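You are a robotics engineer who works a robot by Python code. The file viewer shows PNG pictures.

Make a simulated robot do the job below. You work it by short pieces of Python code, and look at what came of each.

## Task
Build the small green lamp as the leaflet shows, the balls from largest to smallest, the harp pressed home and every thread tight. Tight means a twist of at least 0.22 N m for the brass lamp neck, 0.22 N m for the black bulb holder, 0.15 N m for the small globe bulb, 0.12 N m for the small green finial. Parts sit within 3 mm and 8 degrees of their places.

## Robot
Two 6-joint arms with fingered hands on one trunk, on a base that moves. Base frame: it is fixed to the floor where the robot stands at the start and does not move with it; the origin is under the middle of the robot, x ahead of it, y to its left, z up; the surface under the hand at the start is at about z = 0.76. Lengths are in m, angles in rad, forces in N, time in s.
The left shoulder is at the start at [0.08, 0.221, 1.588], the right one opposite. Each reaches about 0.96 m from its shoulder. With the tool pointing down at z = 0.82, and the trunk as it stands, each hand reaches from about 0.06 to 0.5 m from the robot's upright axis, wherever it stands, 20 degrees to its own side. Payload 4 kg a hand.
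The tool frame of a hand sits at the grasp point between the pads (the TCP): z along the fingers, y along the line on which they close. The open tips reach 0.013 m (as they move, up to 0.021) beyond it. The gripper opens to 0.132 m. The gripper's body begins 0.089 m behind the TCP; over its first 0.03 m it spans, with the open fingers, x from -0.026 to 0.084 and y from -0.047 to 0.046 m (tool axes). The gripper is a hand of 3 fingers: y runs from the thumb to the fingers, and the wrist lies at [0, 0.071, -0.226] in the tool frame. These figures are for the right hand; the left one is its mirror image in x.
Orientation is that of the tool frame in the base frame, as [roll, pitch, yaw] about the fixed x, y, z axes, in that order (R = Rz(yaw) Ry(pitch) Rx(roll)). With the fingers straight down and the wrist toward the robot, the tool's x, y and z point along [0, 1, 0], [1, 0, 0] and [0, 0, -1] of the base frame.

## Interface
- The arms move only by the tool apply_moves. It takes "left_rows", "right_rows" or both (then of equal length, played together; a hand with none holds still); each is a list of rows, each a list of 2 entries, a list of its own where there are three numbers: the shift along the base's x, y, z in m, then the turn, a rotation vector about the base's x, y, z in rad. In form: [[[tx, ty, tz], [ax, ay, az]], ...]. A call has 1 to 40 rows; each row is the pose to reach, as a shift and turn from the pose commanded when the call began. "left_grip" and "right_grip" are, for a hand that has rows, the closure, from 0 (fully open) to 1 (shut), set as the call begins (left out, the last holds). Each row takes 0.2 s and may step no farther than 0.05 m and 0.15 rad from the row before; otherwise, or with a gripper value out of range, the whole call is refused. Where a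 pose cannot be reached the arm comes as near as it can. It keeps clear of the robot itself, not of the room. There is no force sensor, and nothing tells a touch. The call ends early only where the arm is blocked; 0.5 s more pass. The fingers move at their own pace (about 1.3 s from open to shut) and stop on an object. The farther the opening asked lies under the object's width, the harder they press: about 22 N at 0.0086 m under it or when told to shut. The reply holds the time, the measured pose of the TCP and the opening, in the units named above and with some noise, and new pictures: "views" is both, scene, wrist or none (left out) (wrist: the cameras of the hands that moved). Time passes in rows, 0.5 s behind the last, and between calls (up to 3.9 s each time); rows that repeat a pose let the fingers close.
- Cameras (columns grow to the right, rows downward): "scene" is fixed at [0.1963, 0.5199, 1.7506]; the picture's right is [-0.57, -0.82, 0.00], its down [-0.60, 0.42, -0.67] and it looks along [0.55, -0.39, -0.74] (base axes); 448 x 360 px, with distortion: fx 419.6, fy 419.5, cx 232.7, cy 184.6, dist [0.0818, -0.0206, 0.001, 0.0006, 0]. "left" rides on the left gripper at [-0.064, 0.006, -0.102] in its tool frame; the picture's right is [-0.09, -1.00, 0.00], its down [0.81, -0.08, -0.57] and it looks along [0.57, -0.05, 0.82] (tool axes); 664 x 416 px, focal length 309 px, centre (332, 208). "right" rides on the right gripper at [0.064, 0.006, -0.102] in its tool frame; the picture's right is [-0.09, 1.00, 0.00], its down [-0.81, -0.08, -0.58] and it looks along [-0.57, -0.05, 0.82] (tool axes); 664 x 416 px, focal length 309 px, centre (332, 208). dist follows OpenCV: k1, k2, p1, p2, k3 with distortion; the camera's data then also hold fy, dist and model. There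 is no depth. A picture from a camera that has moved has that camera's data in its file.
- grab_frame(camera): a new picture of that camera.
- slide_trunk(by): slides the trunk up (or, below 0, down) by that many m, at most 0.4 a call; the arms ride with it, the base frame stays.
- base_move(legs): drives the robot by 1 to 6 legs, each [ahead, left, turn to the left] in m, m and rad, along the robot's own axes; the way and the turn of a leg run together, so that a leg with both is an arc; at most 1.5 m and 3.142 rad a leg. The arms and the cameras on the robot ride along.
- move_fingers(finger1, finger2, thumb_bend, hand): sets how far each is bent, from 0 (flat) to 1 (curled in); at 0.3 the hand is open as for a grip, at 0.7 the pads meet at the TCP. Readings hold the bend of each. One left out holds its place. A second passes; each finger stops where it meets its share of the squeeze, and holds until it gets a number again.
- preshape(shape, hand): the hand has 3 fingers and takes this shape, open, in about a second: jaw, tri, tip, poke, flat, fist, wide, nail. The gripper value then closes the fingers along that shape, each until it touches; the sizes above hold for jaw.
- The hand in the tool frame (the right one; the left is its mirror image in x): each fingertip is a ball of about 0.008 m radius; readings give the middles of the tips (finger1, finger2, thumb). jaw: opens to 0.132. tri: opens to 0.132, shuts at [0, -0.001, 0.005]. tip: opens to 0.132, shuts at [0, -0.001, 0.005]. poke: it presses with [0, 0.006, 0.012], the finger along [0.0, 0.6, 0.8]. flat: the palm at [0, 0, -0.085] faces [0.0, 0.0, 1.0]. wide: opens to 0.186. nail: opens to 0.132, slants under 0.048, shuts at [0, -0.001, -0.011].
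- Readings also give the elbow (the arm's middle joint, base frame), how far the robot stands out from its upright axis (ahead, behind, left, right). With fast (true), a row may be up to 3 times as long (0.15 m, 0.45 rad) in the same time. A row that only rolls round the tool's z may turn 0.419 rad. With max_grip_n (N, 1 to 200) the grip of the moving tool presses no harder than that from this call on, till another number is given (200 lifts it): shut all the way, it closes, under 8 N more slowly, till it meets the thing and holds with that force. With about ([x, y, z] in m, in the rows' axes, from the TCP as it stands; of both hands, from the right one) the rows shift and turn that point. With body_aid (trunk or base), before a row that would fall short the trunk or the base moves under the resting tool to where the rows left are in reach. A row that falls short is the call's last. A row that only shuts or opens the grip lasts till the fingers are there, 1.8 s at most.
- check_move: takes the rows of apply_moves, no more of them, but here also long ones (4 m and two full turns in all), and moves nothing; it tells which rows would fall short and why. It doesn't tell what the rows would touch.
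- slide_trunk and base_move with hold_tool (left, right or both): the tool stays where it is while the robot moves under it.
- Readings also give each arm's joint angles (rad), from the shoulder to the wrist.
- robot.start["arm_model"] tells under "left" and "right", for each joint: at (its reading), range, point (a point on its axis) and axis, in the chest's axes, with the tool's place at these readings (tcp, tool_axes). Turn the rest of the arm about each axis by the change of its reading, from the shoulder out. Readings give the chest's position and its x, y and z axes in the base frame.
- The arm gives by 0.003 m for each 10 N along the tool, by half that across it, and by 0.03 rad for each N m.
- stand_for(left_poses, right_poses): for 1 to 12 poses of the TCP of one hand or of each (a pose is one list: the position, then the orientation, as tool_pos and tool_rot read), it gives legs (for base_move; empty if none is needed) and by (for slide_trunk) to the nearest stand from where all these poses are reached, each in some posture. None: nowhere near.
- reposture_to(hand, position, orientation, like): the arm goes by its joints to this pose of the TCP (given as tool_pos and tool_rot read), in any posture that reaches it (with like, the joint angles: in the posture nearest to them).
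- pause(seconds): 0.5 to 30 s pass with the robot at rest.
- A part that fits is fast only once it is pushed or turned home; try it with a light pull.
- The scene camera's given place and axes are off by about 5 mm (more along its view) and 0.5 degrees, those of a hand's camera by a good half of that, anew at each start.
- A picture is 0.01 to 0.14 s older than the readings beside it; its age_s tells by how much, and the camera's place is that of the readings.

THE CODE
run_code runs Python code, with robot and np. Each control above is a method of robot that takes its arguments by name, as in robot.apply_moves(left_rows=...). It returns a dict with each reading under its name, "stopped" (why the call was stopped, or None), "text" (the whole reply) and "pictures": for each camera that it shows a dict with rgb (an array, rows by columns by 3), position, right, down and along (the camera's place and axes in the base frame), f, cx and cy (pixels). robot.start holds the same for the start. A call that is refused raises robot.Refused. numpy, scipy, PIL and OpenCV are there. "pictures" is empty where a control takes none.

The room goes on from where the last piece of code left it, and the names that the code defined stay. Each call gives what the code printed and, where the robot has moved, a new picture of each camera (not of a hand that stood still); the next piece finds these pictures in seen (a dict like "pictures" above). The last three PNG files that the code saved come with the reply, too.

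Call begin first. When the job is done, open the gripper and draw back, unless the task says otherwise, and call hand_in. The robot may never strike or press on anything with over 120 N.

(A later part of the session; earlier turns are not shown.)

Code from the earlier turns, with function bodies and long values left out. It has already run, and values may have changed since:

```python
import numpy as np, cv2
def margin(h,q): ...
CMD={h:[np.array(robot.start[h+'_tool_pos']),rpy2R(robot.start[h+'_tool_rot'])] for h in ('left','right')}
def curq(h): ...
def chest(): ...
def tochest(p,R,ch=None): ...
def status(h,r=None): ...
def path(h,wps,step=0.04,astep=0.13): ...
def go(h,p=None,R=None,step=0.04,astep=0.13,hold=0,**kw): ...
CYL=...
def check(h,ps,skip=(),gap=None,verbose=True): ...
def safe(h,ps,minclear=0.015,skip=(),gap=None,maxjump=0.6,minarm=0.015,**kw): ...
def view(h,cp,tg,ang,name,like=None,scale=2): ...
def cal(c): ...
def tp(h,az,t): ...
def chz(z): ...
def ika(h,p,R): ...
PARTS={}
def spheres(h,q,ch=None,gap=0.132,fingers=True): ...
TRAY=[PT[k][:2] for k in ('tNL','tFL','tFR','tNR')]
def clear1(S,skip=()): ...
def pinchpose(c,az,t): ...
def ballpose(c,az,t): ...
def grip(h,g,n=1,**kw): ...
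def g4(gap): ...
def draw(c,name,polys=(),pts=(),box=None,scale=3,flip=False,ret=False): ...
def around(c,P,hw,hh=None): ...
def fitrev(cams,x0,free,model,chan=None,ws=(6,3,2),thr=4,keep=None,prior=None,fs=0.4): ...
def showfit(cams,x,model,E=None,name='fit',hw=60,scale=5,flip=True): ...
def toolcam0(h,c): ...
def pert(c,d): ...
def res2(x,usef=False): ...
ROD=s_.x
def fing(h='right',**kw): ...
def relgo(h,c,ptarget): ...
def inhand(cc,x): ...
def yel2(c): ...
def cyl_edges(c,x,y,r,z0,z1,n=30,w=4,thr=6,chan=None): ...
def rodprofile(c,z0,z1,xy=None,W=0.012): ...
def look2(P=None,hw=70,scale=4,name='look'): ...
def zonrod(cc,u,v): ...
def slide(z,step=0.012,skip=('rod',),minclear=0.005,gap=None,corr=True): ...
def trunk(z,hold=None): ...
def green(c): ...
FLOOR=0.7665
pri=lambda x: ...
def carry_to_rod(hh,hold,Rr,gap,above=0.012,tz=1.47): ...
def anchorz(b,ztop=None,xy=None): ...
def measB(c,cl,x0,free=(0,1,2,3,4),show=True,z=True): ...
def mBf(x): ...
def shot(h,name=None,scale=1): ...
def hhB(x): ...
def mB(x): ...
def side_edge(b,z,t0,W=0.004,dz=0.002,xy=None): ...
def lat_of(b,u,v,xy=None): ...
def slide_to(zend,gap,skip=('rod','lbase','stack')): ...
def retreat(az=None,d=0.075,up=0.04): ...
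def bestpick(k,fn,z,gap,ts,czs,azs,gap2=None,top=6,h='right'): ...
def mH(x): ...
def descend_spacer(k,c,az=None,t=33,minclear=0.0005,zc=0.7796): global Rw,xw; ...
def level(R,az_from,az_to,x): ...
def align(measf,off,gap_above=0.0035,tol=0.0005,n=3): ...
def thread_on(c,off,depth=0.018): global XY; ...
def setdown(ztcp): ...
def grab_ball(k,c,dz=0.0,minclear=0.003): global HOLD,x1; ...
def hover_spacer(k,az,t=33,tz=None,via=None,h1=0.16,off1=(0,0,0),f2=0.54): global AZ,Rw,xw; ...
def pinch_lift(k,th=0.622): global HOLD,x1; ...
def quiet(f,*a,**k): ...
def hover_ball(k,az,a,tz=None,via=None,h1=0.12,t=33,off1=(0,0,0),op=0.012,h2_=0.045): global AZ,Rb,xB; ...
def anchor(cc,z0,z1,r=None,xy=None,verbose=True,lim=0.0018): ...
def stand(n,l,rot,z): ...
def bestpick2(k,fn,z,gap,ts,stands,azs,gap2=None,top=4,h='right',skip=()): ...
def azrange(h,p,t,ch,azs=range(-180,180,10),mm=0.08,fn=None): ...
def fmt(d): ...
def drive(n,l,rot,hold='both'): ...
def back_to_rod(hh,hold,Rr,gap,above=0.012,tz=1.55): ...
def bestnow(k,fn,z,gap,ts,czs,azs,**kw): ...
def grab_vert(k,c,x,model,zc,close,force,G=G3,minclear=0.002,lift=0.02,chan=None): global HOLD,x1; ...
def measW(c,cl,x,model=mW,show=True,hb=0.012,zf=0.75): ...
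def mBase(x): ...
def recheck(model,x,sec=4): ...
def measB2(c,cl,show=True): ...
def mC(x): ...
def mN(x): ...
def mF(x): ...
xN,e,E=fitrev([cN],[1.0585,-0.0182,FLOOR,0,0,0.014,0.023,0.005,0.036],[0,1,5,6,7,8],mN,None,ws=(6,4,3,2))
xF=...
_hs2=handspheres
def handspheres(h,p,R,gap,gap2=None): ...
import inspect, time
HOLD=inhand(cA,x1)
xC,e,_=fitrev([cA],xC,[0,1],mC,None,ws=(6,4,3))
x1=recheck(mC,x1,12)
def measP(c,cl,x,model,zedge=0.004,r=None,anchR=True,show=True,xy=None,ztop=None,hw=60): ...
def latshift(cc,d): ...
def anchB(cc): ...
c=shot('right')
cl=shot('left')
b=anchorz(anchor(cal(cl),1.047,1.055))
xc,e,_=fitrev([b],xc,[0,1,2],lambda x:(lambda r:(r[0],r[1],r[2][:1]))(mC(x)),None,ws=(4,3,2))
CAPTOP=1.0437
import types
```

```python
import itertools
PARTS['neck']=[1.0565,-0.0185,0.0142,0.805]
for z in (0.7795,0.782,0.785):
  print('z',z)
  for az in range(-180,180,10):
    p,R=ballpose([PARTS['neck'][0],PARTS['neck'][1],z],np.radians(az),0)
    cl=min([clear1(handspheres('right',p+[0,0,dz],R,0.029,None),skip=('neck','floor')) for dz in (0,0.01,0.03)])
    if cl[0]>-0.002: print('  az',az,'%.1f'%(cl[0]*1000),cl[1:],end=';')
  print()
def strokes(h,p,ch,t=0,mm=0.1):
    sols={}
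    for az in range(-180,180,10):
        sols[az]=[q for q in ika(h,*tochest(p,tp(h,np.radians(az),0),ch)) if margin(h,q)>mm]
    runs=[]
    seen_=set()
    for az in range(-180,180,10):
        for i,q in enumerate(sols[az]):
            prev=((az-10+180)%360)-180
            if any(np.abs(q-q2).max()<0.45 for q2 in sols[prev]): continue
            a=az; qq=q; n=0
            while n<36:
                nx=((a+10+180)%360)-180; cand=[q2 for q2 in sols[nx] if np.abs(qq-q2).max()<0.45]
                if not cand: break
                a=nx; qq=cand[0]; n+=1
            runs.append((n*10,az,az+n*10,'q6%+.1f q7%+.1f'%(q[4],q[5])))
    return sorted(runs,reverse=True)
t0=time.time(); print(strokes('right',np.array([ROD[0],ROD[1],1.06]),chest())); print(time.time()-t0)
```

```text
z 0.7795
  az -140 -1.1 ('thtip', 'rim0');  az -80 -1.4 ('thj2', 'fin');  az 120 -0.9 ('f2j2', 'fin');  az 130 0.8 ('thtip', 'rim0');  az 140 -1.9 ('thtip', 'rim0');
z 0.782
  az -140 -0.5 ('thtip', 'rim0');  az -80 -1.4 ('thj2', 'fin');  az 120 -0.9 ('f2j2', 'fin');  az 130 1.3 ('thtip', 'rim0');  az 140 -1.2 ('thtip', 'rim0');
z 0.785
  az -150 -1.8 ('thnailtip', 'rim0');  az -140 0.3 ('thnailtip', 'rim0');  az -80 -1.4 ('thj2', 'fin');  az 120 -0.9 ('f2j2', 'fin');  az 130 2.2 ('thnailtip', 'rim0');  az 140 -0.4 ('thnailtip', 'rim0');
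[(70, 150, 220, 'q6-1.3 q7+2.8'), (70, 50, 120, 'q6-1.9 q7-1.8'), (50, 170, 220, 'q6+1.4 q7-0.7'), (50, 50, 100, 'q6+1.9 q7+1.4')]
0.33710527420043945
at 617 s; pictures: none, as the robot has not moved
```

```python
print(xF)
for z in (0.790,0.793):
  print('z',z)
  for az in range(-180,180,10):
    p,R=ballpose([PARTS['fin'][0],PARTS['fin'][1],z],np.radians(az),0)
    cl=min([clear1(handspheres('right',p+[0,0,dz],R,0.032,None),skip=('fin','floor')) for dz in (0,0.01,0.03)])
    if cl[0]>0.001: print('  az',az,'%.1f'%(cl[0]*1000),cl[1:],end=';')
  print()
o=bestnow('fin',ballpose,0.792,0.032,[0,10,20],[1.25,1.3,1.35,1.4,1.45],range(-180,180,10),top=12)
```

```text
[ 1.0109 -0.0043  0.7665  0.      0.      0.0105  0.012   0.0131  0.0152  0.0331  0.0373  0.005 ]
z 0.79
  az -180 5.1 ('thtip', 'rim0');  az -170 4.8 ('thtip', 'rim0');  az -160 3.1 ('f1dist', 'neck');  az -10 4.1 ('f2nailtip', 'rim0');  az 0 4.9 ('f1tip', 'rim0');  az 10 3.1 ('f1nailtip', 'rim0');  az 150 2.2 ('thnailtip', 'rim0');  az 160 4.3 ('thnailtip', 'rim0');  az 170 5.0 ('thtip', 'rim0');
z 0.793
  az -180 7.6 ('thnailtip', 'rim0');  az -170 6.7 ('thnailtip', 'rim0');  az -160 3.1 ('f1dist', 'neck');  az -50 2.5 ('f2nailtip', 'rim0');  az -40 2.5 ('f2nailtip', 'rim0');  az -30 2.5 ('f2nailtip', 'rim0');  az -20 3.3 ('f2nailtip', 'rim0');  az -10 5.6 ('f2nailtip', 'rim0');  az 0 7.3 ('f1nailtip', 'rim0');  az 10 4.9 ('f1nailtip', 'rim0');  az 20 2.8 ('f1nailtip', 'rim0');  az 30 2.5 ('f1nailtip', 'rim0');  az 40 2.5 ('f1nailtip', 'rim0');  az 100 1.6 ('thj2', 'neck');  az 110 2.5 ('thnailtip', 'rim0');  az 120 2.5 ('thnailtip', 'rim0');  az 130 2.5 ('thnailtip', 'rim0');  az 140 2.7 ('thnailtip', 'rim0');  az 150 4.1 ('thnailtip', 'rim0');  az 160 5.8 ('thnailtip', 'rim0');  az 170 7.0 ('thnailtip',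 'rim0');
fin
  c6.8 az-180 t0 thtip-rim0 m0.57 (0.163, -0.079, 0.601, 1.3) [ 0.6  0.8  0.7  0.7 -1.4  1.7] arm 0.111
  c6.8 az-180 t10 thtip-rim0 m0.26 (0.163, -0.079, 0.601, 1.25) [ 0.6  1.1  0.3  0.7 -1.5  1.7] arm 0.082
  c6.7 az0 t0 f1tip-rim0 m0.28 (0.163, -0.079, 0.601, 1.25) [0.4 1.  0.4 2.5 1.7 1.9] arm 0.096
  c6.5 az170 t10 thnailtip-rim0 m0.52 (0.163, -0.079, 0.601, 1.25) [ 0.6  1.   0.6  0.7 -1.5  1.9] arm 0.096
  c6.5 az170 t0 thnailtip-rim0 m0.64 (0.163, -0.079, 0.601, 1.3) [ 0.6  0.8  0.8  0.7 -1.4  1.8] arm 0.099
  c6.2 az-170 t0 thnailtip-rim0 m0.50 (0.163, -0.079, 0.601, 1.3) [ 0.6  0.9  0.5  0.7 -1.5  1.5] arm 0.109
  c5.9 az-10 t10 f1tip-rim0 m0.32 (0.163, -0.079, 0.601, 1.3) [0.3 0.9 0.5 2.5 1.7 2.2] arm 0.087
  c5.4 az160 t10 thnailtip-rim0 m0.57 (0.163, -0.079, 0.601, 1.25) [ 0.6  0.9  0.8  0.7 -1.4  2.1] arm 0.078
  c5.2 az160 t0 thnailtip-rim0 m0.72 (0.163, -0.079, 0.601, 1.3) [ 0.6  0.7  0.9  0.6 -1.3  2. ] arm 0.092
  c5.1 az-30 t20 f1tip-rim0 m0.18 (0.163, -0.079, 0.601, 1.3) [0.3 1.  0.2 2.5 1.7 2.7] arm 0.063
  c5.0 az-20 t20 f1tip-rim0 m0.24 (0.163, -0.079, 0.601, 1.3) [0.3 0.8 0.6 2.4 1.8 2.4] arm 0.070
  c4.9 az0 t10 f1tip-rim0 m0.36 (0.163, -0.079, 0.601, 1.3) [0.3 0.8 0.7 2.4 1.6 2. ] arm 0.089
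at 617 s; pictures: none, as the robot has not moved
```

```python
ch0=(np.zeros(3),np.eye(3))
for dz in (-0.62,-0.52,-0.42,-0.34):
    for d in (0.30,0.38,0.46,0.54,0.62,0.70,0.78,0.86):
        s=strokes('right',np.array([0.075+d,-0.222,dz]),ch0,mm=0.08)
        print(dz,d,[(a,b,c,e) for a,b,c,e in s[:3]])
sh=chest()[0]+chest()[1]@[0.075,-0.222,0]; print(sh,np.hypot(*(ROD[:2]-sh[:2])))
```

```text
-0.62 0.3 [(90, 100, 190, 'q6-0.9 q7+2.8'), (90, -10, 80, 'q6-1.9 q7-1.3'), (70, 120, 190, 'q6+1.1 q7-0.8')]
-0.62 0.38 [(100, 100, 200, 'q6-0.9 q7+2.9'), (100, -20, 80, 'q6-1.9 q7-1.2'), (80, 120, 200, 'q6+1.1 q7-0.7')]
-0.62 0.46 [(100, 100, 200, 'q6-0.9 q7+2.9'), (100, -20, 80, 'q6-1.9 q7-1.2'), (80, 120, 200, 'q6+1.1 q7-0.7')]
-0.62 0.54 [(140, -60, 80, 'q6-1.8 q7-0.4'), (130, 100, 230, 'q6-0.9 q7+2.9'), (110, 120, 230, 'q6+1.0 q7-0.7')]
-0.62 0.62 [(60, 100, 160, 'q6-0.7 q7+2.9'), (60, 20, 80, 'q6-1.1 q7-1.5'), (40, 120, 160, 'q6+0.9 q7-0.8')]
-0.62 0.7 []
-0.62 0.78 []
-0.62 0.86 []
-0.52 0.3 [(70, 100, 170, 'q6-1.2 q7+2.9'), (70, 10, 80, 'q6-1.9 q7-1.8'), (50, 120, 170, 'q6+1.3 q7-0.7')]
-0.52 0.38 [(60, 110, 170, 'q6-1.3 q7+2.7'), (60, 10, 70, 'q6-1.8 q7-1.8'), (50, 120, 170, 'q6+1.3 q7-0.6')]
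-0.52 0.46 [(70, 110, 180, 'q6-1.3 q7+2.7'), (70, 0, 70, 'q6-1.9 q7-1.6'), (60, 120, 180, 'q6+1.3 q7-0.6')]
-0.52 0.54 [(80, 110, 190, 'q6-1.2 q7+2.7'), (80, -10, 70, 'q6-1.9 q7-1.4'), (70, 120, 190, 'q6+1.3 q7-0.6')]
-0.52 0.62 [(110, 100, 210, 'q6-1.1 q7+2.9'), (110, -30, 80, 'q6-1.7 q7-0.9'), (90, 120, 210, 'q6+1.1 q7-0.6')]
-0.52 0.7 [(40, 100, 140, 'q6-0.8 q7+2.9'), (40, 40, 80, 'q6-1.0 q7-1.9'), (20, 120, 140, 'q6+0.9 q7-0.8')]
-0.52 0.78 []
-0.52 0.86 []
-0.42 0.3 [(40, 110, 150, 'q6-1.6 q7+2.8'), (40, 30, 70, 'q6-1.9 q7-2.2'), (30, 120, 150, 'q6+1.6 q7-0.5')]
-0.42 0.38 [(40, 110, 150, 'q6-1.6 q7+2.8'), (40, 30, 70, 'q6-1.9 q7-2.2'), (30, 120, 150, 'q6+1.6 q7-0.5')]
-0.42 0.46 [(50, 110, 160, 'q6-1.5 q7+2.8'), (50, 20, 70, 'q6-1.9 q7-2.1'), (40, 120, 160, 'q6+1.6 q7-0.5')]
-0.42 0.54 [(60, 110, 170, 'q6-1.5 q7+2.8'), (60, 10, 70, 'q6-1.9 q7-1.9'), (50, 120, 170, 'q6+1.5 q7-0.5')]
-0.42 0.62 [(70, 110, 180, 'q6-1.3 q7+2.8'), (70, 0, 70, 'q6-1.8 q7-1.7'), (60, 120, 180, 'q6+1.4 q7-0.5')]
-0.42 0.7 [(60, 110, 170, 'q6-1.2 q7+2.7'), (60, 10, 70, 'q6-1.5 q7-1.6'), (50, 120, 170, 'q6+1.2 q7-0.6')]
-0.42 0.78 []
-0.42 0.86 []
-0.34 0.3 []
-0.34 0.38 [(10, 110, 120, 'q6-1.8 q7+2.9'), (10, 60, 70, 'q6-1.9 q7-2.8'), (0, 120, 120, 'q6+1.9 q7-0.4')]
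-0.34 0.46 [(30, 110, 140, 'q6-1.8 q7+2.9'), (30, 40, 70, 'q6-1.9 q7-2.5'), (20, 120, 140, 'q6+1.8 q7-0.4')]
-0.34 0.54 [(40, 110, 150, 'q6-1.7 q7+2.9'), (40, 30, 70, 'q6-1.9 q7-2.3'), (30, 120, 150, 'q6+1.7 q7-0.4')]
-0.34 0.62 [(60, 110, 170, 'q6-1.5 q7+2.8'), (60, 10, 70, 'q6-1.9 q7-1.9'), (50, 120, 170, 'q6+1.6 q7-0.5')]
-0.34 0.7 [(70, 110, 180, 'q6-1.3 q7+2.8'), (70, 0, 70, 'q6-1.7 q7-1.6'), (60, 120, 180, 'q6+1.4 q7-0.5')]
-0.34 0.78 [(0, 100, 100, 'q6-0.9 q7+2.9'), (0, 80, 80, 'q6-0.9 q7-2.9')]
-0.34 0.86 []
[ 0.3753 -0.173   1.5578] 0.4537055217252834
at 617 s; pictures: none, as the robot has not moved
```

```python
def reach(k,z,gap,azs,stands,t=0,skip=(),branch=None,fn=ballpose,xy=None):
    for az in azs:
        xy_=PARTS[k][:2] if xy is None else xy
        p,R=fn([xy_[0],xy_[1],z],np.radians(az),np.radians(t))
        cl=min([clear1(handspheres('right',p+[0,0,dz],R,gap,None),skip=(k,'floor')+tuple(skip)) for dz in (0,0.01,0.03)])
        o=[]
        for st in stands:
            ch=stand(*st)
            for q in ika('right',*tochest(p,R,ch)):
                if q[4]<0 and (branch is None or q[5]*branch>0) and margin('right',q)>0.05: o.append((round(margin('right',q),2),st,np.round(q,1)))
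        o.sort(key=lambda a:-a[0]); print(k,'az',az,'clear %.1f'%(cl[0]*1000),cl[1:],o[:1])
S0=[(0.163,-0.079,0.601,z) for z in (1.2,1.25,1.3,1.35,1.4)]
reach('fin',0.793,0.032,(-10,0,10,20,30),S0,branch=-1)
reach('fin',0.793,0.032,(-10,0,10,20,30),[(0.17,l,r,z) for l in (-0.08,-0.04,0.0) for r in (0.6,0.7) for z in (1.25,1.3,1.35)],branch=-1)
for z in (0.780,0.783): reach('neck',z,0.032,(70,80,85,90,95,100,110,120),S0,skip=('fin',))
```

```text
fin az -10 clear 5.6 ('f2nailtip', 'rim0') [(np.float64(0.09), (0.163, -0.079, 0.601, 1.2), array([ 0.4,  1.1,  0.5, -0.6, -1.9, -1.2]))]
fin az 0 clear 7.3 ('f1nailtip', 'rim0') [(np.float64(0.27), (0.163, -0.079, 0.601, 1.25), array([ 0.4,  1. ,  0.5, -0.7, -1.7, -1.2]))]
fin az 10 clear 4.9 ('f1nailtip', 'rim0') [(np.float64(0.31), (0.163, -0.079, 0.601, 1.25), array([ 0.4,  0.9,  0.6, -0.7, -1.7, -1.4]))]
fin az 20 clear 2.8 ('f1nailtip', 'rim0') [(np.float64(0.51), (0.163, -0.079, 0.601, 1.3), array([ 0.4,  0.9,  0.5, -0.7, -1.5, -1.5]))]
fin az 30 clear 2.5 ('f1nailtip', 'rim0') [(np.float64(0.57), (0.163, -0.079, 0.601, 1.3), array([ 0.4,  0.8,  0.7, -0.7, -1.4, -1.7]))]
fin az -10 clear 5.6 ('f2nailtip', 'rim0') [(np.float64(0.28), (0.17, -0.04, 0.7, 1.3), array([ 0.6,  1. ,  0.5, -0.6, -1.7, -1.1]))]
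fin az 0 clear 7.3 ('f1nailtip', 'rim0') [(np.float64(0.39), (0.17, 0.0, 0.6, 1.3), array([ 0.5,  0.9,  0.5, -0.7, -1.6, -1.3]))]
fin az 10 clear 4.9 ('f1nailtip', 'rim0') [(np.float64(0.52), (0.17, 0.0, 0.7, 1.35), array([ 0.6,  0.8,  0.6, -0.7, -1.5, -1.4]))]
fin az 20 clear 2.8 ('f1nailtip', 'rim0') [(np.float64(0.61), (0.17, 0.0, 0.7, 1.35), array([ 0.6,  0.8,  0.7, -0.7, -1.4, -1.6]))]
fin az 30 clear 2.5 ('f1nailtip', 'rim0') [(np.float64(0.69), (0.17, 0.0, 0.7, 1.35), array([ 0.6,  0.7,  0.8, -0.7, -1.3, -1.8]))]
neck az 70 clear -3.2 ('f2tip', 'rim0') [(np.float64(0.64), (0.163, -0.079, 0.601, 1.3), array([ 0.4,  0.8,  0.7, -0.5, -1. , -2.3]))]
neck az 80 clear 0.3 ('f2tip', 'rim0') [(np.float64(0.43), (0.163, -0.079, 0.601, 1.3), array([ 0.5,  0.8,  0.7, -0.4, -0.9, -2.6]))]
neck az 85 clear 2.3 ('f2tip', 'rim0') [(np.float64(0.4), (0.163, -0.079, 0.601, 1.35), array([ 0.5,  0.9,  0.4, -0.4, -0.7, -2.6]))]
neck az 90 clear 4.4 ('f2tip', 'rim0') [(np.float64(0.26), (0.163, -0.079, 0.601, 1.35), array([ 0.5,  0.8,  0.5, -0.3, -0.7, -2.7]))]
neck az 95 clear 6.5 ('f2tip', 'rim0') [(np.float64(0.1), (0.163, -0.079, 0.601, 1.35), array([ 0.5,  0.8,  0.5, -0.2, -0.6, -2.9]))]
neck az 100 clear 8.5 ('thdist', 'rim1') []
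neck az 110 clear 6.9 ('thtip', 'rim0') [(np.float64(0.09), (0.163, -0.079, 0.601, 1.35), array([ 0.5,  0.8,  0.5,  0.1, -0.6,  2.9]))]
neck az 120 clear 3.2 ('thtip', 'rim0') [(np.float64(0.4), (0.163, -0.079, 0.601, 1.35), array([ 0.5,  0.9,  0.4,  0.3, -0.7,  2.6]))]
neck az 70 clear -1.8 ('f2tip', 'rim0') [(np.float64(0.65), (0.163, -0.079, 0.601, 1.3), array([ 0.4,  0.8,  0.7, -0.5, -1. , -2.3]))]
neck az 80 clear 1.2 ('f2tip', 'rim0') [(np.float64(0.43), (0.163, -0.079, 0.601, 1.3), array([ 0.5,  0.8,  0.7, -0.4, -0.9, -2.6]))]
neck az 85 clear 3.0 ('f2tip', 'rim0') [(np.float64(0.4), (0.163, -0.079, 0.601, 1.35), array([ 0.5,  0.9,  0.5, -0.4, -0.7, -2.6]))]
neck az 90 clear 5.0 ('f2tip', 'rim0') [(np.float64(0.25), (0.163, -0.079, 0.601, 1.35), array([ 0.5,  0.8,  0.5, -0.3, -0.7, -2.8]))]
neck az 95 clear 7.0 ('f2tip', 'rim0') [(np.float64(0.1), (0.163, -0.079, 0.601, 1.35), array([ 0.5,  0.8,  0.5, -0.2, -0.7, -2.9]))]
neck az 100 clear 9.2 ('f2tip', 'rim0') []
neck az 110 clear 7.4 ('thtip', 'rim0') [(np.float64(0.09), (0.163, -0.079, 0.601, 1.35), array([ 0.5,  0.8,  0.5,  0.1, -0.7,  2.9]))]
neck az 120 clear 3.8 ('thtip', 'rim0') [(np.float64(0.39), (0.163, -0.079, 0.601, 1.35), array([ 0.5,  0.9,  0.5,  0.3, -0.7,  2.6]))]
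at 617 s; pictures: none, as the robot has not moved
```

```python
def leftclear(dz=0.0):
    ch=chest(); S=spheres('left',curq('left'),(ch[0]+[0,0,dz],ch[1])); return clear1(S)
def to_tray(az,cz,xy=(0.92,-0.08),zt=0.90,gap=0.06):
    "right hand from over the rod to over the tray, trunk down"
    p0=CMD['right'][0]; R=tp('right',np.radians(az),0); zup=zt+1.47-cz
    safe('right',path('right',[((0.80,0.06,max(p0[2],zup)),None,0.03),((xy[0],xy[1],zup),R,0.035)]),gap=gap,minclear=0.01)
    trunk(1.47,hold='both'); print('left after ride',leftclear(cz-chest()[0][2])); trunk(cz); status('right')
print(leftclear(-0.2))
to_tray(45,1.28,zt=0.89)
R=tp('right',np.radians(5),0)
r=grip('right',g4(0.040),n=1,max_grip_n=10)
safe('right',path('right',[((1.0109,-0.0043,0.86),R,0.03)]),gap=0.04,minclear=0.01); go('right',hold=1); status('right')
c=shot('right','a',2)
```

```text
(0.07424461144166153, 'thnailtip', 'stack')
chk right n=11 ikerr 0.0000 margin 0.27 jump 0.07 clear 0.018 ('f2nailtip', 'rod', 1) arms 0.094 ('f2tip', 'other-thtip', 0) qend [ 0.45  0.4   1.52 -0.6  -1.53 -2.17]
trunk [0.1725, -0.0573, 1.4737] None
left after ride (0.07385226768010042, 'thnailtip', 'stack')
trunk [0.171, -0.0582, 1.2794] None
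right t 625.1 pos [ 0.9182 -0.0797  0.888 ] err [0. 0. 0.] rerr [0. 0. 0.] gap 0.0596 q [0.449, 0.463, 0.0, 1.684, -0.602, -1.717, -2.304] stop None
chk right n=6 ikerr 0.0000 margin 0.18 jump 0.26 clear 0.039 ('thnailtip', 'fin', 5) arms 0.197 ('upper', 'other-f2nailtip', 1) qend [ 0.36  0.97  0.68 -0.69 -1.8  -1.4 ]
right t 628.9 pos [ 1.0111 -0.0053  0.86  ] err [ 0.2 -1.   0. ] rerr [-0.005  0.003  0.   ] gap 0.04 q [0.368, 0.953, 0.0, 0.712, -0.695, -1.817, -1.422] stop None
at 629 s; pictures: scene, right, left, a.png
```

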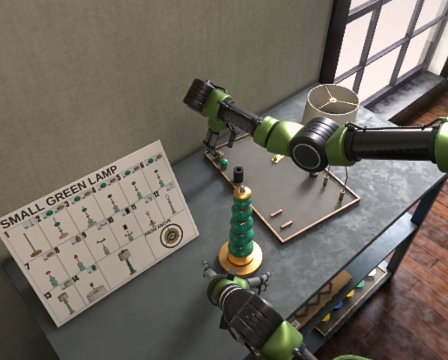

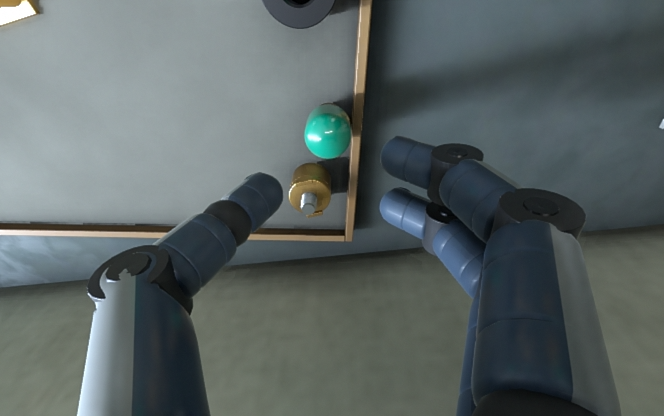

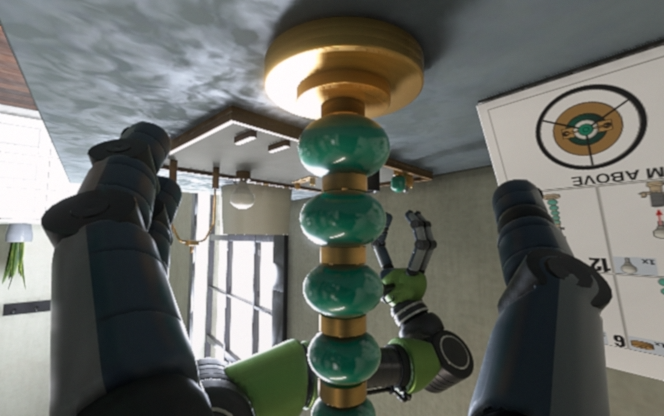

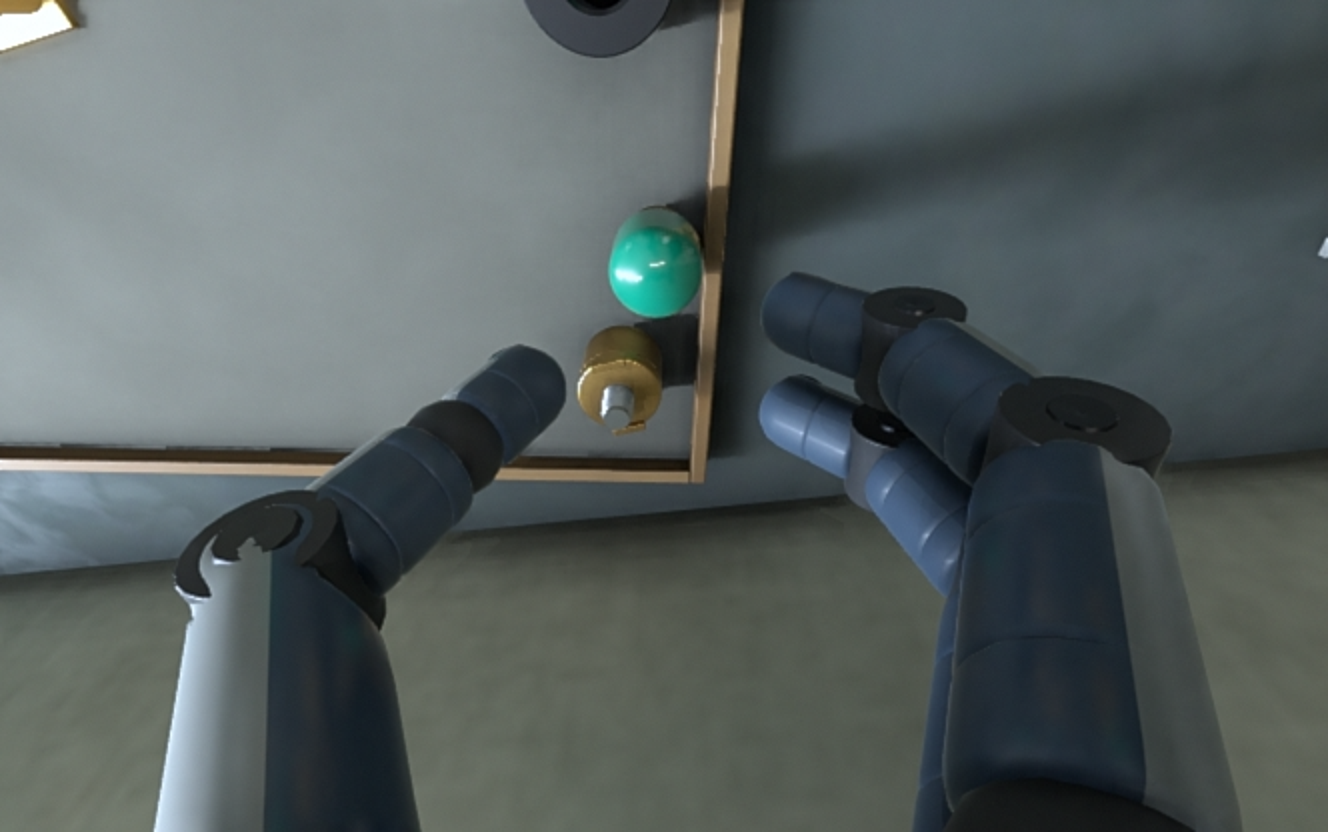

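```python
c_a=c
safe('right',path('right',[((1.0109,-0.0043,0.832),None,0.01)]),gap=0.04,minclear=0.005); go('right',hold=1); status('right')
c=shot('right'); cA=cal(c)
xF2,e,_=fitrev([cA,cal(c_a)],xF,[0,1],mF,None,ws=(5,3,2)); print(xF2,e)
xN[7]=0.0047; xN[8]=0.037
xN2,e,_=fitrev([cA,cal(c_a)],xN,[0,1],mN,None,ws=(5,3,2)); print(xN2,e)
showfit([cA],xF2,mF,hw=60,scale=7,name='f1'); showfit([cA],xN2,mN,hw=50,scale=8,name='f2')
draw(cA,'f3',box=around(cA,xN2[:3]+[0,0,0.022],40),scale=10,flip=True)
```

```text
chk right n=3 ikerr 0.0000 margin 0.22 jump 0.05 clear 0.016 ('thtip', 'fin', 2) arms 0.246 ('upper', 'other-f2tip', 0) qend [ 0.36  0.97  0.58 -0.68 -1.74 -1.35]
right t 630.5 pos [ 1.0138 -0.0028  0.8309] err [ 2.9  1.5 -1.1] rerr [-0.005  0.003  0.   ] gap 0.04 q [0.367, 0.962, 0.0, 0.611, -0.682, -1.747, -1.363] stop None
[ 1.012  -0.0057  0.7665  0.      0.      0.0105  0.012   0.0131  0.0152  0.0331  0.0373  0.005 ] 0.666235396153894
[ 1.0574 -0.0187  0.7665  0.      0.      0.0138  0.0231  0.0047  0.037 ] 0.5830265667025571
at 631 s; pictures: scene, right, f1.png, f2.png, f3.png
```

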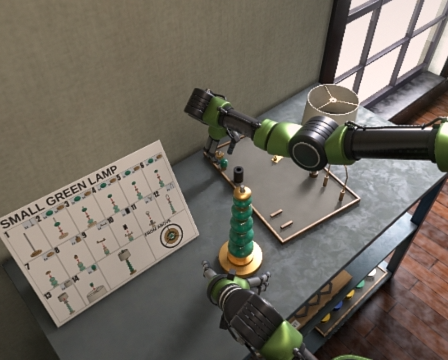

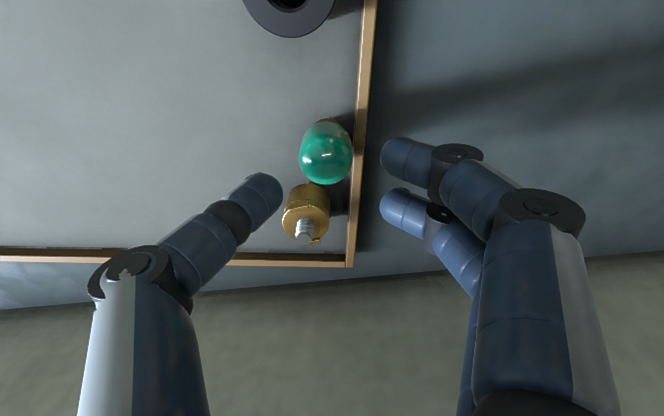

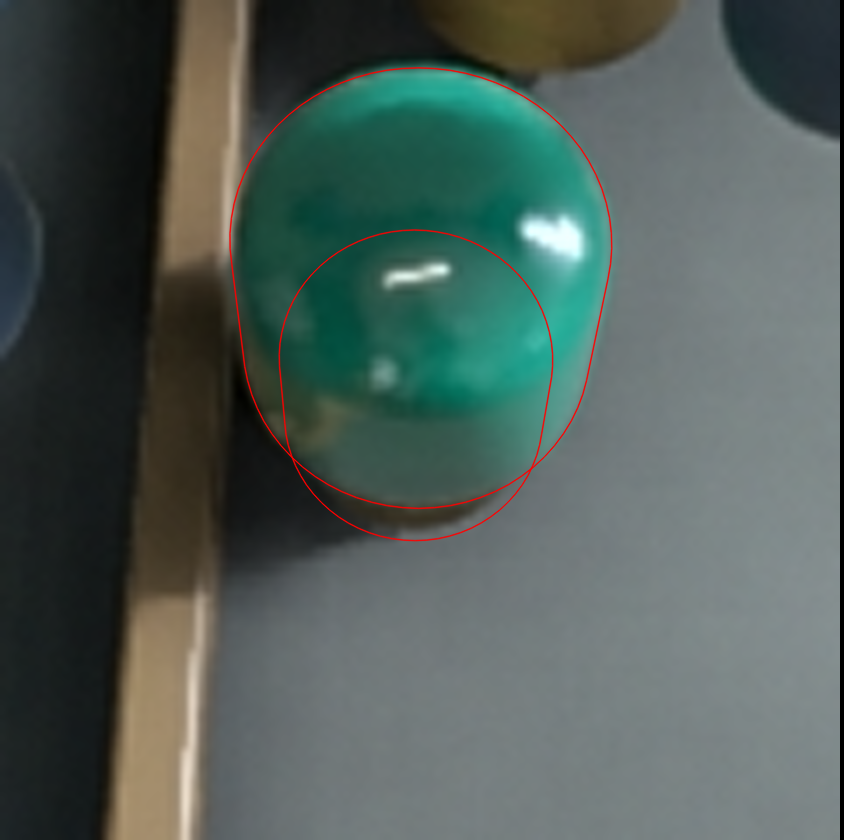

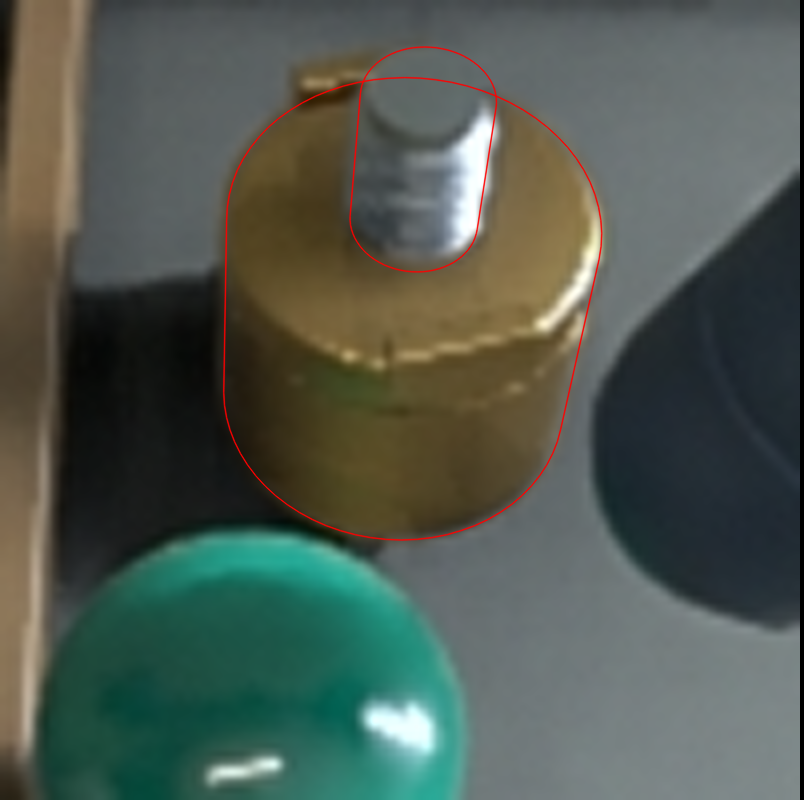

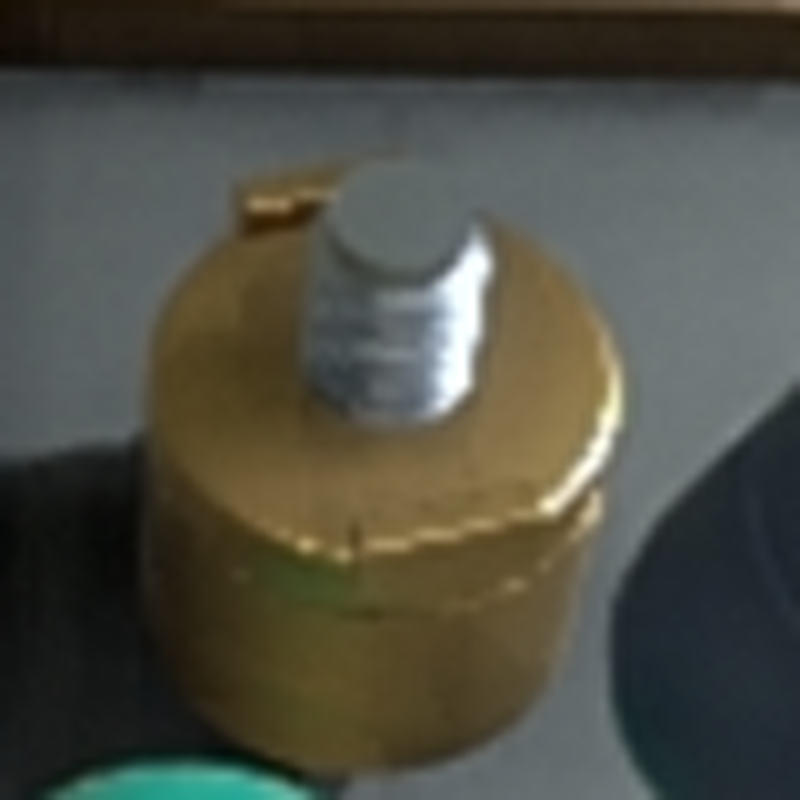

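```python
xF=xF2.copy(); xF[5]=0.009; xN=xN2.copy(); PARTS['fin'][:2]=xF[:2]; PARTS['neck'][:2]=xN[:2]
mFb=lambda x:(lambda r:(r[0],r[1],r[2][:1]))(mF(x))
r=grip('right',g4(0.036),n=1,max_grip_n=8); c=shot('right')
xF,e,_=fitrev([cal(c)],xF,[0,1],mFb,None,ws=(5,3,2))
grab_vert('fin',c,xF,mFb,0.7945,0.015,8,G=np.array([0,0.0015,0.005]),minclear=0.002,lift=0.010)
```

```text
chk right n=3 ikerr 0.0000 margin 0.29 jump 0.05 clear 0.014 ('f1nailtip', 'rim0', 2) arms 0.249 ('upper', 'other-f2tip', 0) qend [ 0.37  0.99  0.49 -0.67 -1.67 -1.3 ]
corr [ 0.7557  0.6426 -0.8268] 0.5518744651742225
chk right n=3 ikerr 0.0000 margin 0.35 jump 0.06 clear 0.007 ('f1nailtip', 'rim0', 2) arms 0.254 ('upper', 'other-f2tip', 0) qend [ 0.37  1.01  0.41 -0.67 -1.63 -1.27]
right t 634.2 pos [ 1.0119 -0.0071  0.7998] err [ 1.4  0.6 -0.9] rerr [-0.005  0.003  0.   ] gap 0.0357 q [0.372, 0.991, 0.0, 0.463, -0.674, -1.651, -1.292] stop None
before closing [0.0003 0.0018 0.0319]
[[0.0122, 0.0169, 0.0053], [-0.0115, 0.0189, 0.0052], [0.0006, -0.0173, 0.0032]] 0.0191
right t 636.6 pos [ 1.0111 -0.0085  0.8096] err [ 0.6 -0.8 -1.1] rerr [-0.005  0.003  0.   ] gap 0.0187 q [0.372, 0.967, 0.0, 0.541, -0.677, -1.693, -1.325] stop None
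[ 1.0122 -0.0073  0.7775 -0.0067 -0.0262] 0.33931208181573425 hold [-0.0012  0.0019  0.0322]
at 637 s; pictures: scene, right, fit.png
```

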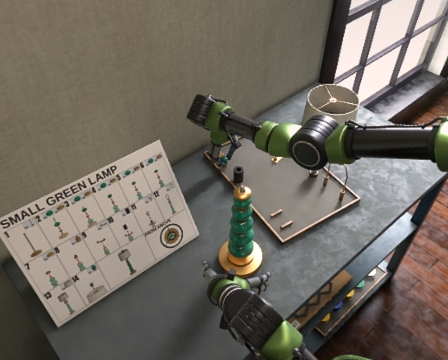

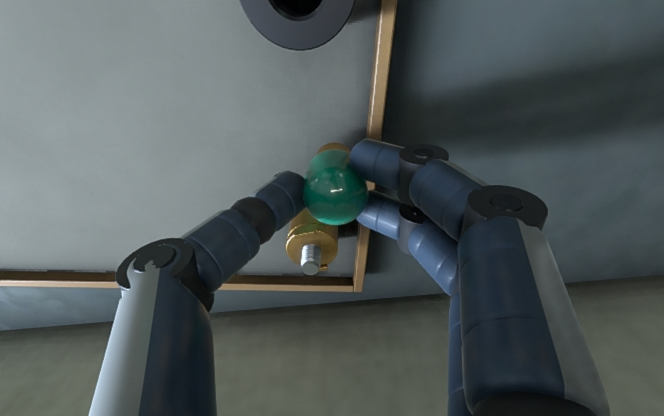

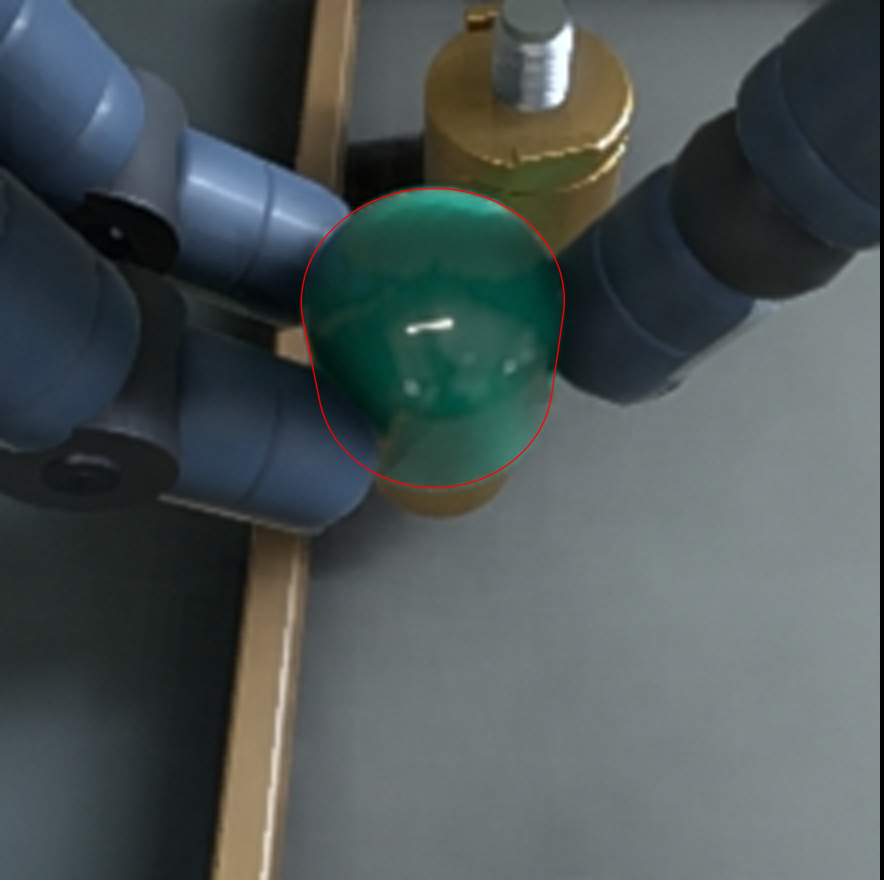

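```python
x1=recheck(mFb,x1,3)
p0=CMD['right'][0]; R=tp('right',np.radians(45),0)
safe('right',path('right',[((p0[0],p0[1],0.822),None,0.006),((1.0,-0.085,0.822),None,0.02),((0.84,-0.105,0.822),R,0.03),((0.84,-0.105,0.806),R,0.006)]),gap=0.025,minclear=0.005); go('right',hold=1); status('right')
c=shot('right'); cA=cal(c); p_,R_=cA['tool']; x=x1.copy(); x[:3]=p_+R_@HOLD[0]; x[3:5]=0
x,e,_=fitrev([cA],x,[0,1,2,3,4],mF,None,ws=(4,3,2)); print(x[:5],e,inhand(cA,x)[0]); showfit([cA],x,mF,hw=80,scale=6)
```

```text
after pause: shift mm [-0.1279 -0.2063  0.14  ] tilt [-0.0247 -0.0245] 0.0191
chk right n=15 ikerr 0.0000 margin 0.23 jump 0.23 clear 0.021 ('f1nailtip', 'rim0', 0) arms 0.205 ('upper', 'other-f2nailtip', 8) qend [ 0.45  0.18  1.83 -0.6  -1.62 -2.24]
right t 644.3 pos [ 0.8409 -0.1052  0.8053] err [ 0.9 -0.2 -0.7] rerr [-0.001  0.002 -0.003] gap 0.0187 q [0.456, 0.182, 0.0, 1.838, -0.597, -1.62, -2.238] stop None
[ 0.8399 -0.1034  0.7723 -0.0351  0.0262] 0.3888590031649102 [0.0003 0.0019 0.0326]
at 644 s; pictures: scene, right, fit.png
```

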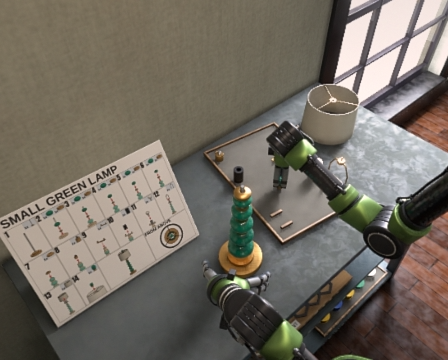

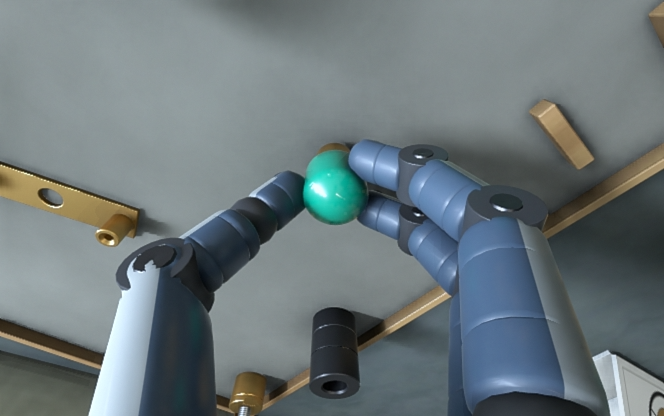

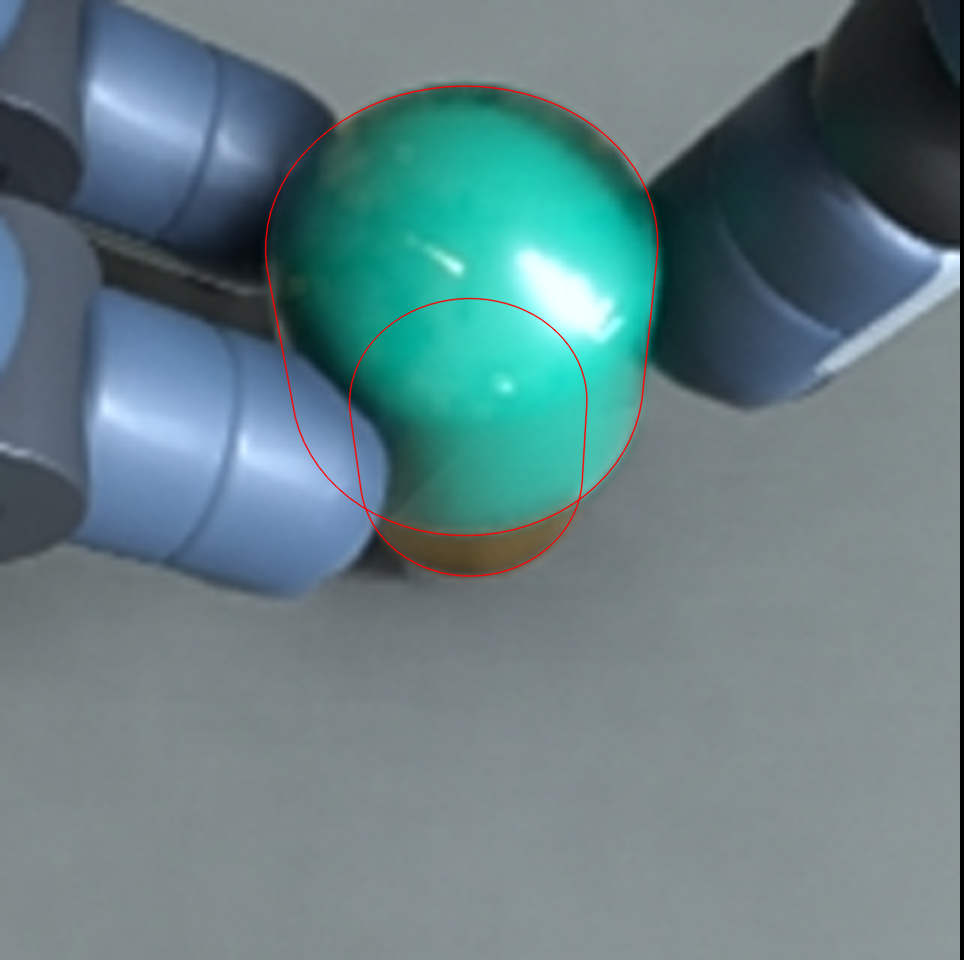

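```python
go('right',CMD['right'][0]+[0,0,-0.005],step=0.002,hold=1); status('right')
go('right',CMD['right'][0]+[0,0,-0.003],step=0.0015,hold=1); status('right')
r=grip('right',g4(0.040),n=2); status('right')
go('right',CMD['right'][0]+[0,0,0.04],step=0.01,hold=1)
c=shot('right'); cA=cal(c); xF[:3]=[x[0],x[1],FLOOR]; xF[3:5]=0
xF,e,_=fitrev([cA],xF,[0,1],mF,None,ws=(5,3,2)); print(xF[:3],e); PARTS['fin']=[xF[0],xF[1],0.0135,0.808]; showfit([cA],xF,mF,hw=80,scale=5)
print(leftclear(0.06)); trunk(1.34)
R=tp('right',np.radians(91),0)
safe('right',path('right',[((0.97,-0.09,0.87),tp('right',np.radians(75),0),0.03),((xN[0],xN[1],0.86),R,0.025),((xN[0],xN[1],0.83),R,0.012)]),gap=0.04,minclear=0.008); go('right',hold=1); status('right')
c=shot('right','a',2)
```

```text
right t 645.3 pos [ 0.8412 -0.1048  0.8015] err [1.2 0.2 0.5] rerr [-0.001  0.005 -0.004] gap 0.0187 q [0.454, 0.178, 0.0, 1.831, -0.597, -1.611, -2.231] stop None
right t 645.9 pos [ 0.8414 -0.1054  0.7994] err [ 1.4 -0.4  1.4] rerr [-0.001  0.002 -0.003] gap 0.0188 q [0.456, 0.176, 0.0, 1.827, -0.595, -1.606, -2.227] stop None
right t 647.4 pos [ 0.841  -0.1045  0.797 ] err [ 1.   0.5 -1. ] rerr [-0.001  0.002 -0.003] gap 0.0405 q [0.456, 0.176, 0.0, 1.826, -0.595, -1.604, -2.227] stop None
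[ 0.8396 -0.1038  0.7665] 0.4717111920843067
(0.07343017797964428, 'thnailtip', 'stack')
trunk [0.1714, -0.0567, 1.3368] None
chk right n=13 ikerr 0.0000 margin 0.13 jump 0.14 clear 0.016 ('thtip', 'neck', 12) arms 0.213 ('fore', 'other-f2nailtip', 0) qend [ 0.48  0.77  0.8  -0.19 -0.89 -2.85]
right t 653.8 pos [ 1.0574 -0.0173  0.8307] err [-0.   1.4  0.7] rerr [-0.003  0.005 -0.002] gap 0.0408 q [0.483, 0.756, 0.0, 0.833, -0.185, -0.915, -2.854] stop None
at 654 s; pictures: scene, right, left, fit.png, a.png
```

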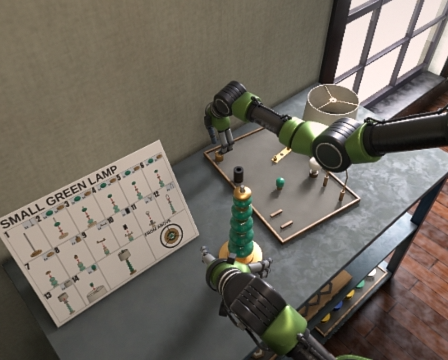

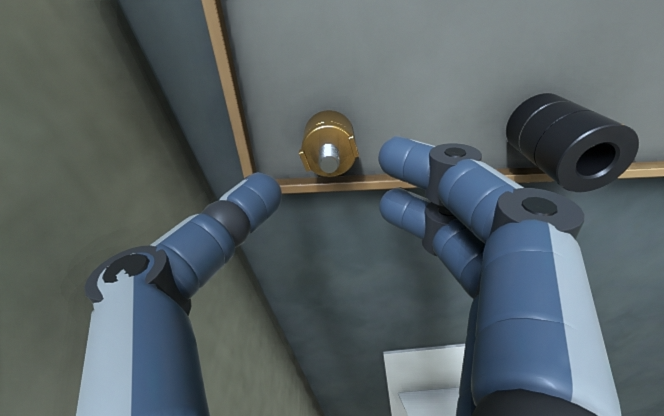

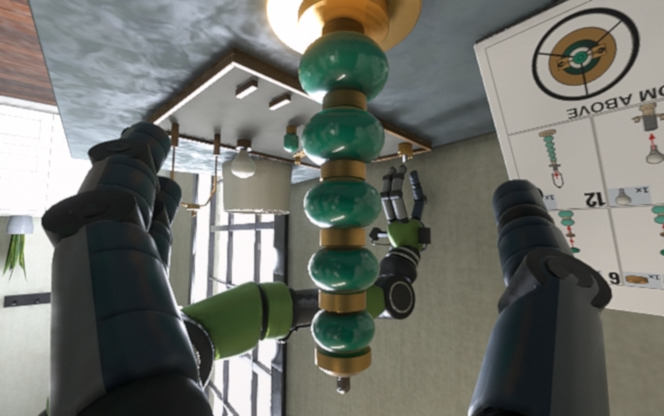

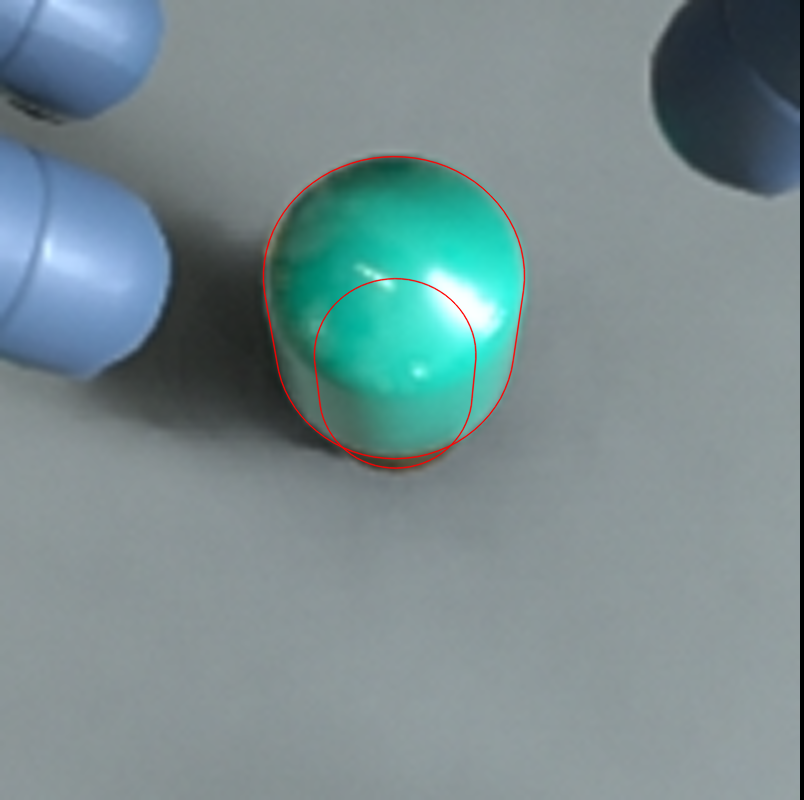

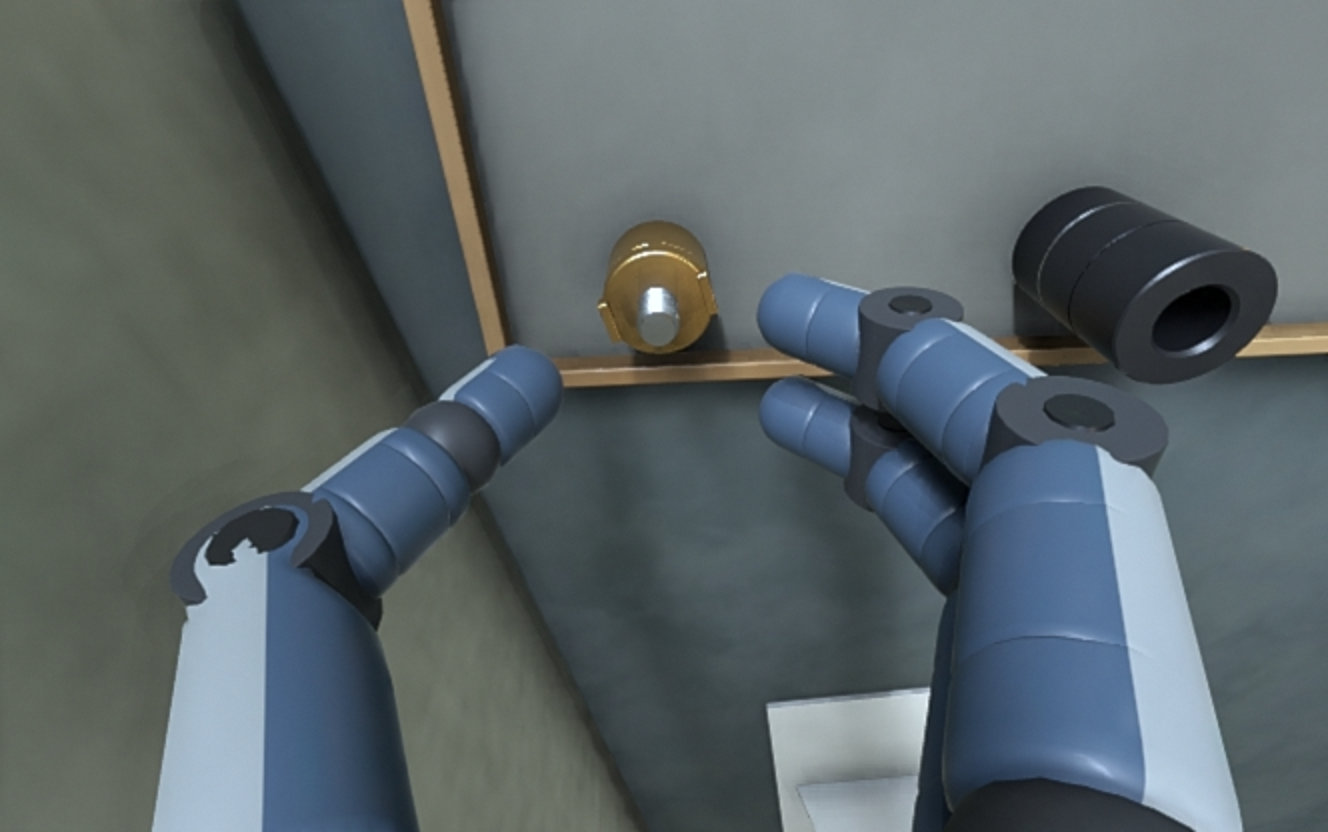

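```python
r=grip('right',g4(0.036),n=1,max_grip_n=12); c=shot('right')
xN,e,_=fitrev([cal(c)],xN,[0,1],mN,None,ws=(5,3,2)); print(xN,e); PARTS['neck'][:2]=xN[:2]
grab_vert('neck',c,xN,mN,0.7808,0.012,12,G=np.array([0,0.0013,0.005]),minclear=0.002,lift=0.010)
```

```text
[ 1.0572 -0.0187  0.7665  0.      0.      0.0138  0.0231  0.0047  0.037 ] 0.5885623871397989
chk right n=4 ikerr 0.0000 margin 0.16 jump 0.09 clear 0.008 ('f2nailtip', 'rim0', 3) arms 0.236 ('upper', 'other-f2nailtip', 0) qend [ 0.48  0.83  0.59 -0.22 -0.74 -2.81]
corr [-0.1395  0.1112  0.3529] 0.656876606331096
chk right n=3 ikerr 0.0000 margin 0.20 jump 0.08 clear 0.006 ('thtip', 'rim1', 2) arms 0.245 ('upper', 'other-f2nailtip', 0) qend [ 0.48  0.84  0.53 -0.23 -0.7  -2.8 ]
right t 657.5 pos [ 1.0586 -0.0188  0.7842] err [-0.4  1.  -1.4] rerr [-0.003  0.005 -0.002] gap 0.0364 q [0.487, 0.808, 0.0, 0.602, -0.215, -0.74, -2.81] stop None
before closing [0.001  0.0013 0.0167]
[[0.0123, 0.0198, 0.0048], [-0.0117, 0.018, 0.0046], [0.0004, -0.0176, 0.0026]] 0.0227
right t 659.5 pos [ 1.0581 -0.0193  0.7947] err [-0.9  0.5 -0.9] rerr [-0.003  0.005 -0.002] gap 0.0222 q [0.487, 0.787, 0.0, 0.672, -0.204, -0.787, -2.824] stop None
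[ 1.0565 -0.0197  0.7792  0.0199 -0.0323] 0.3312375700705843 hold [0.0009 0.0015 0.0158]
at 659 s; pictures: scene, right, fit.png
```

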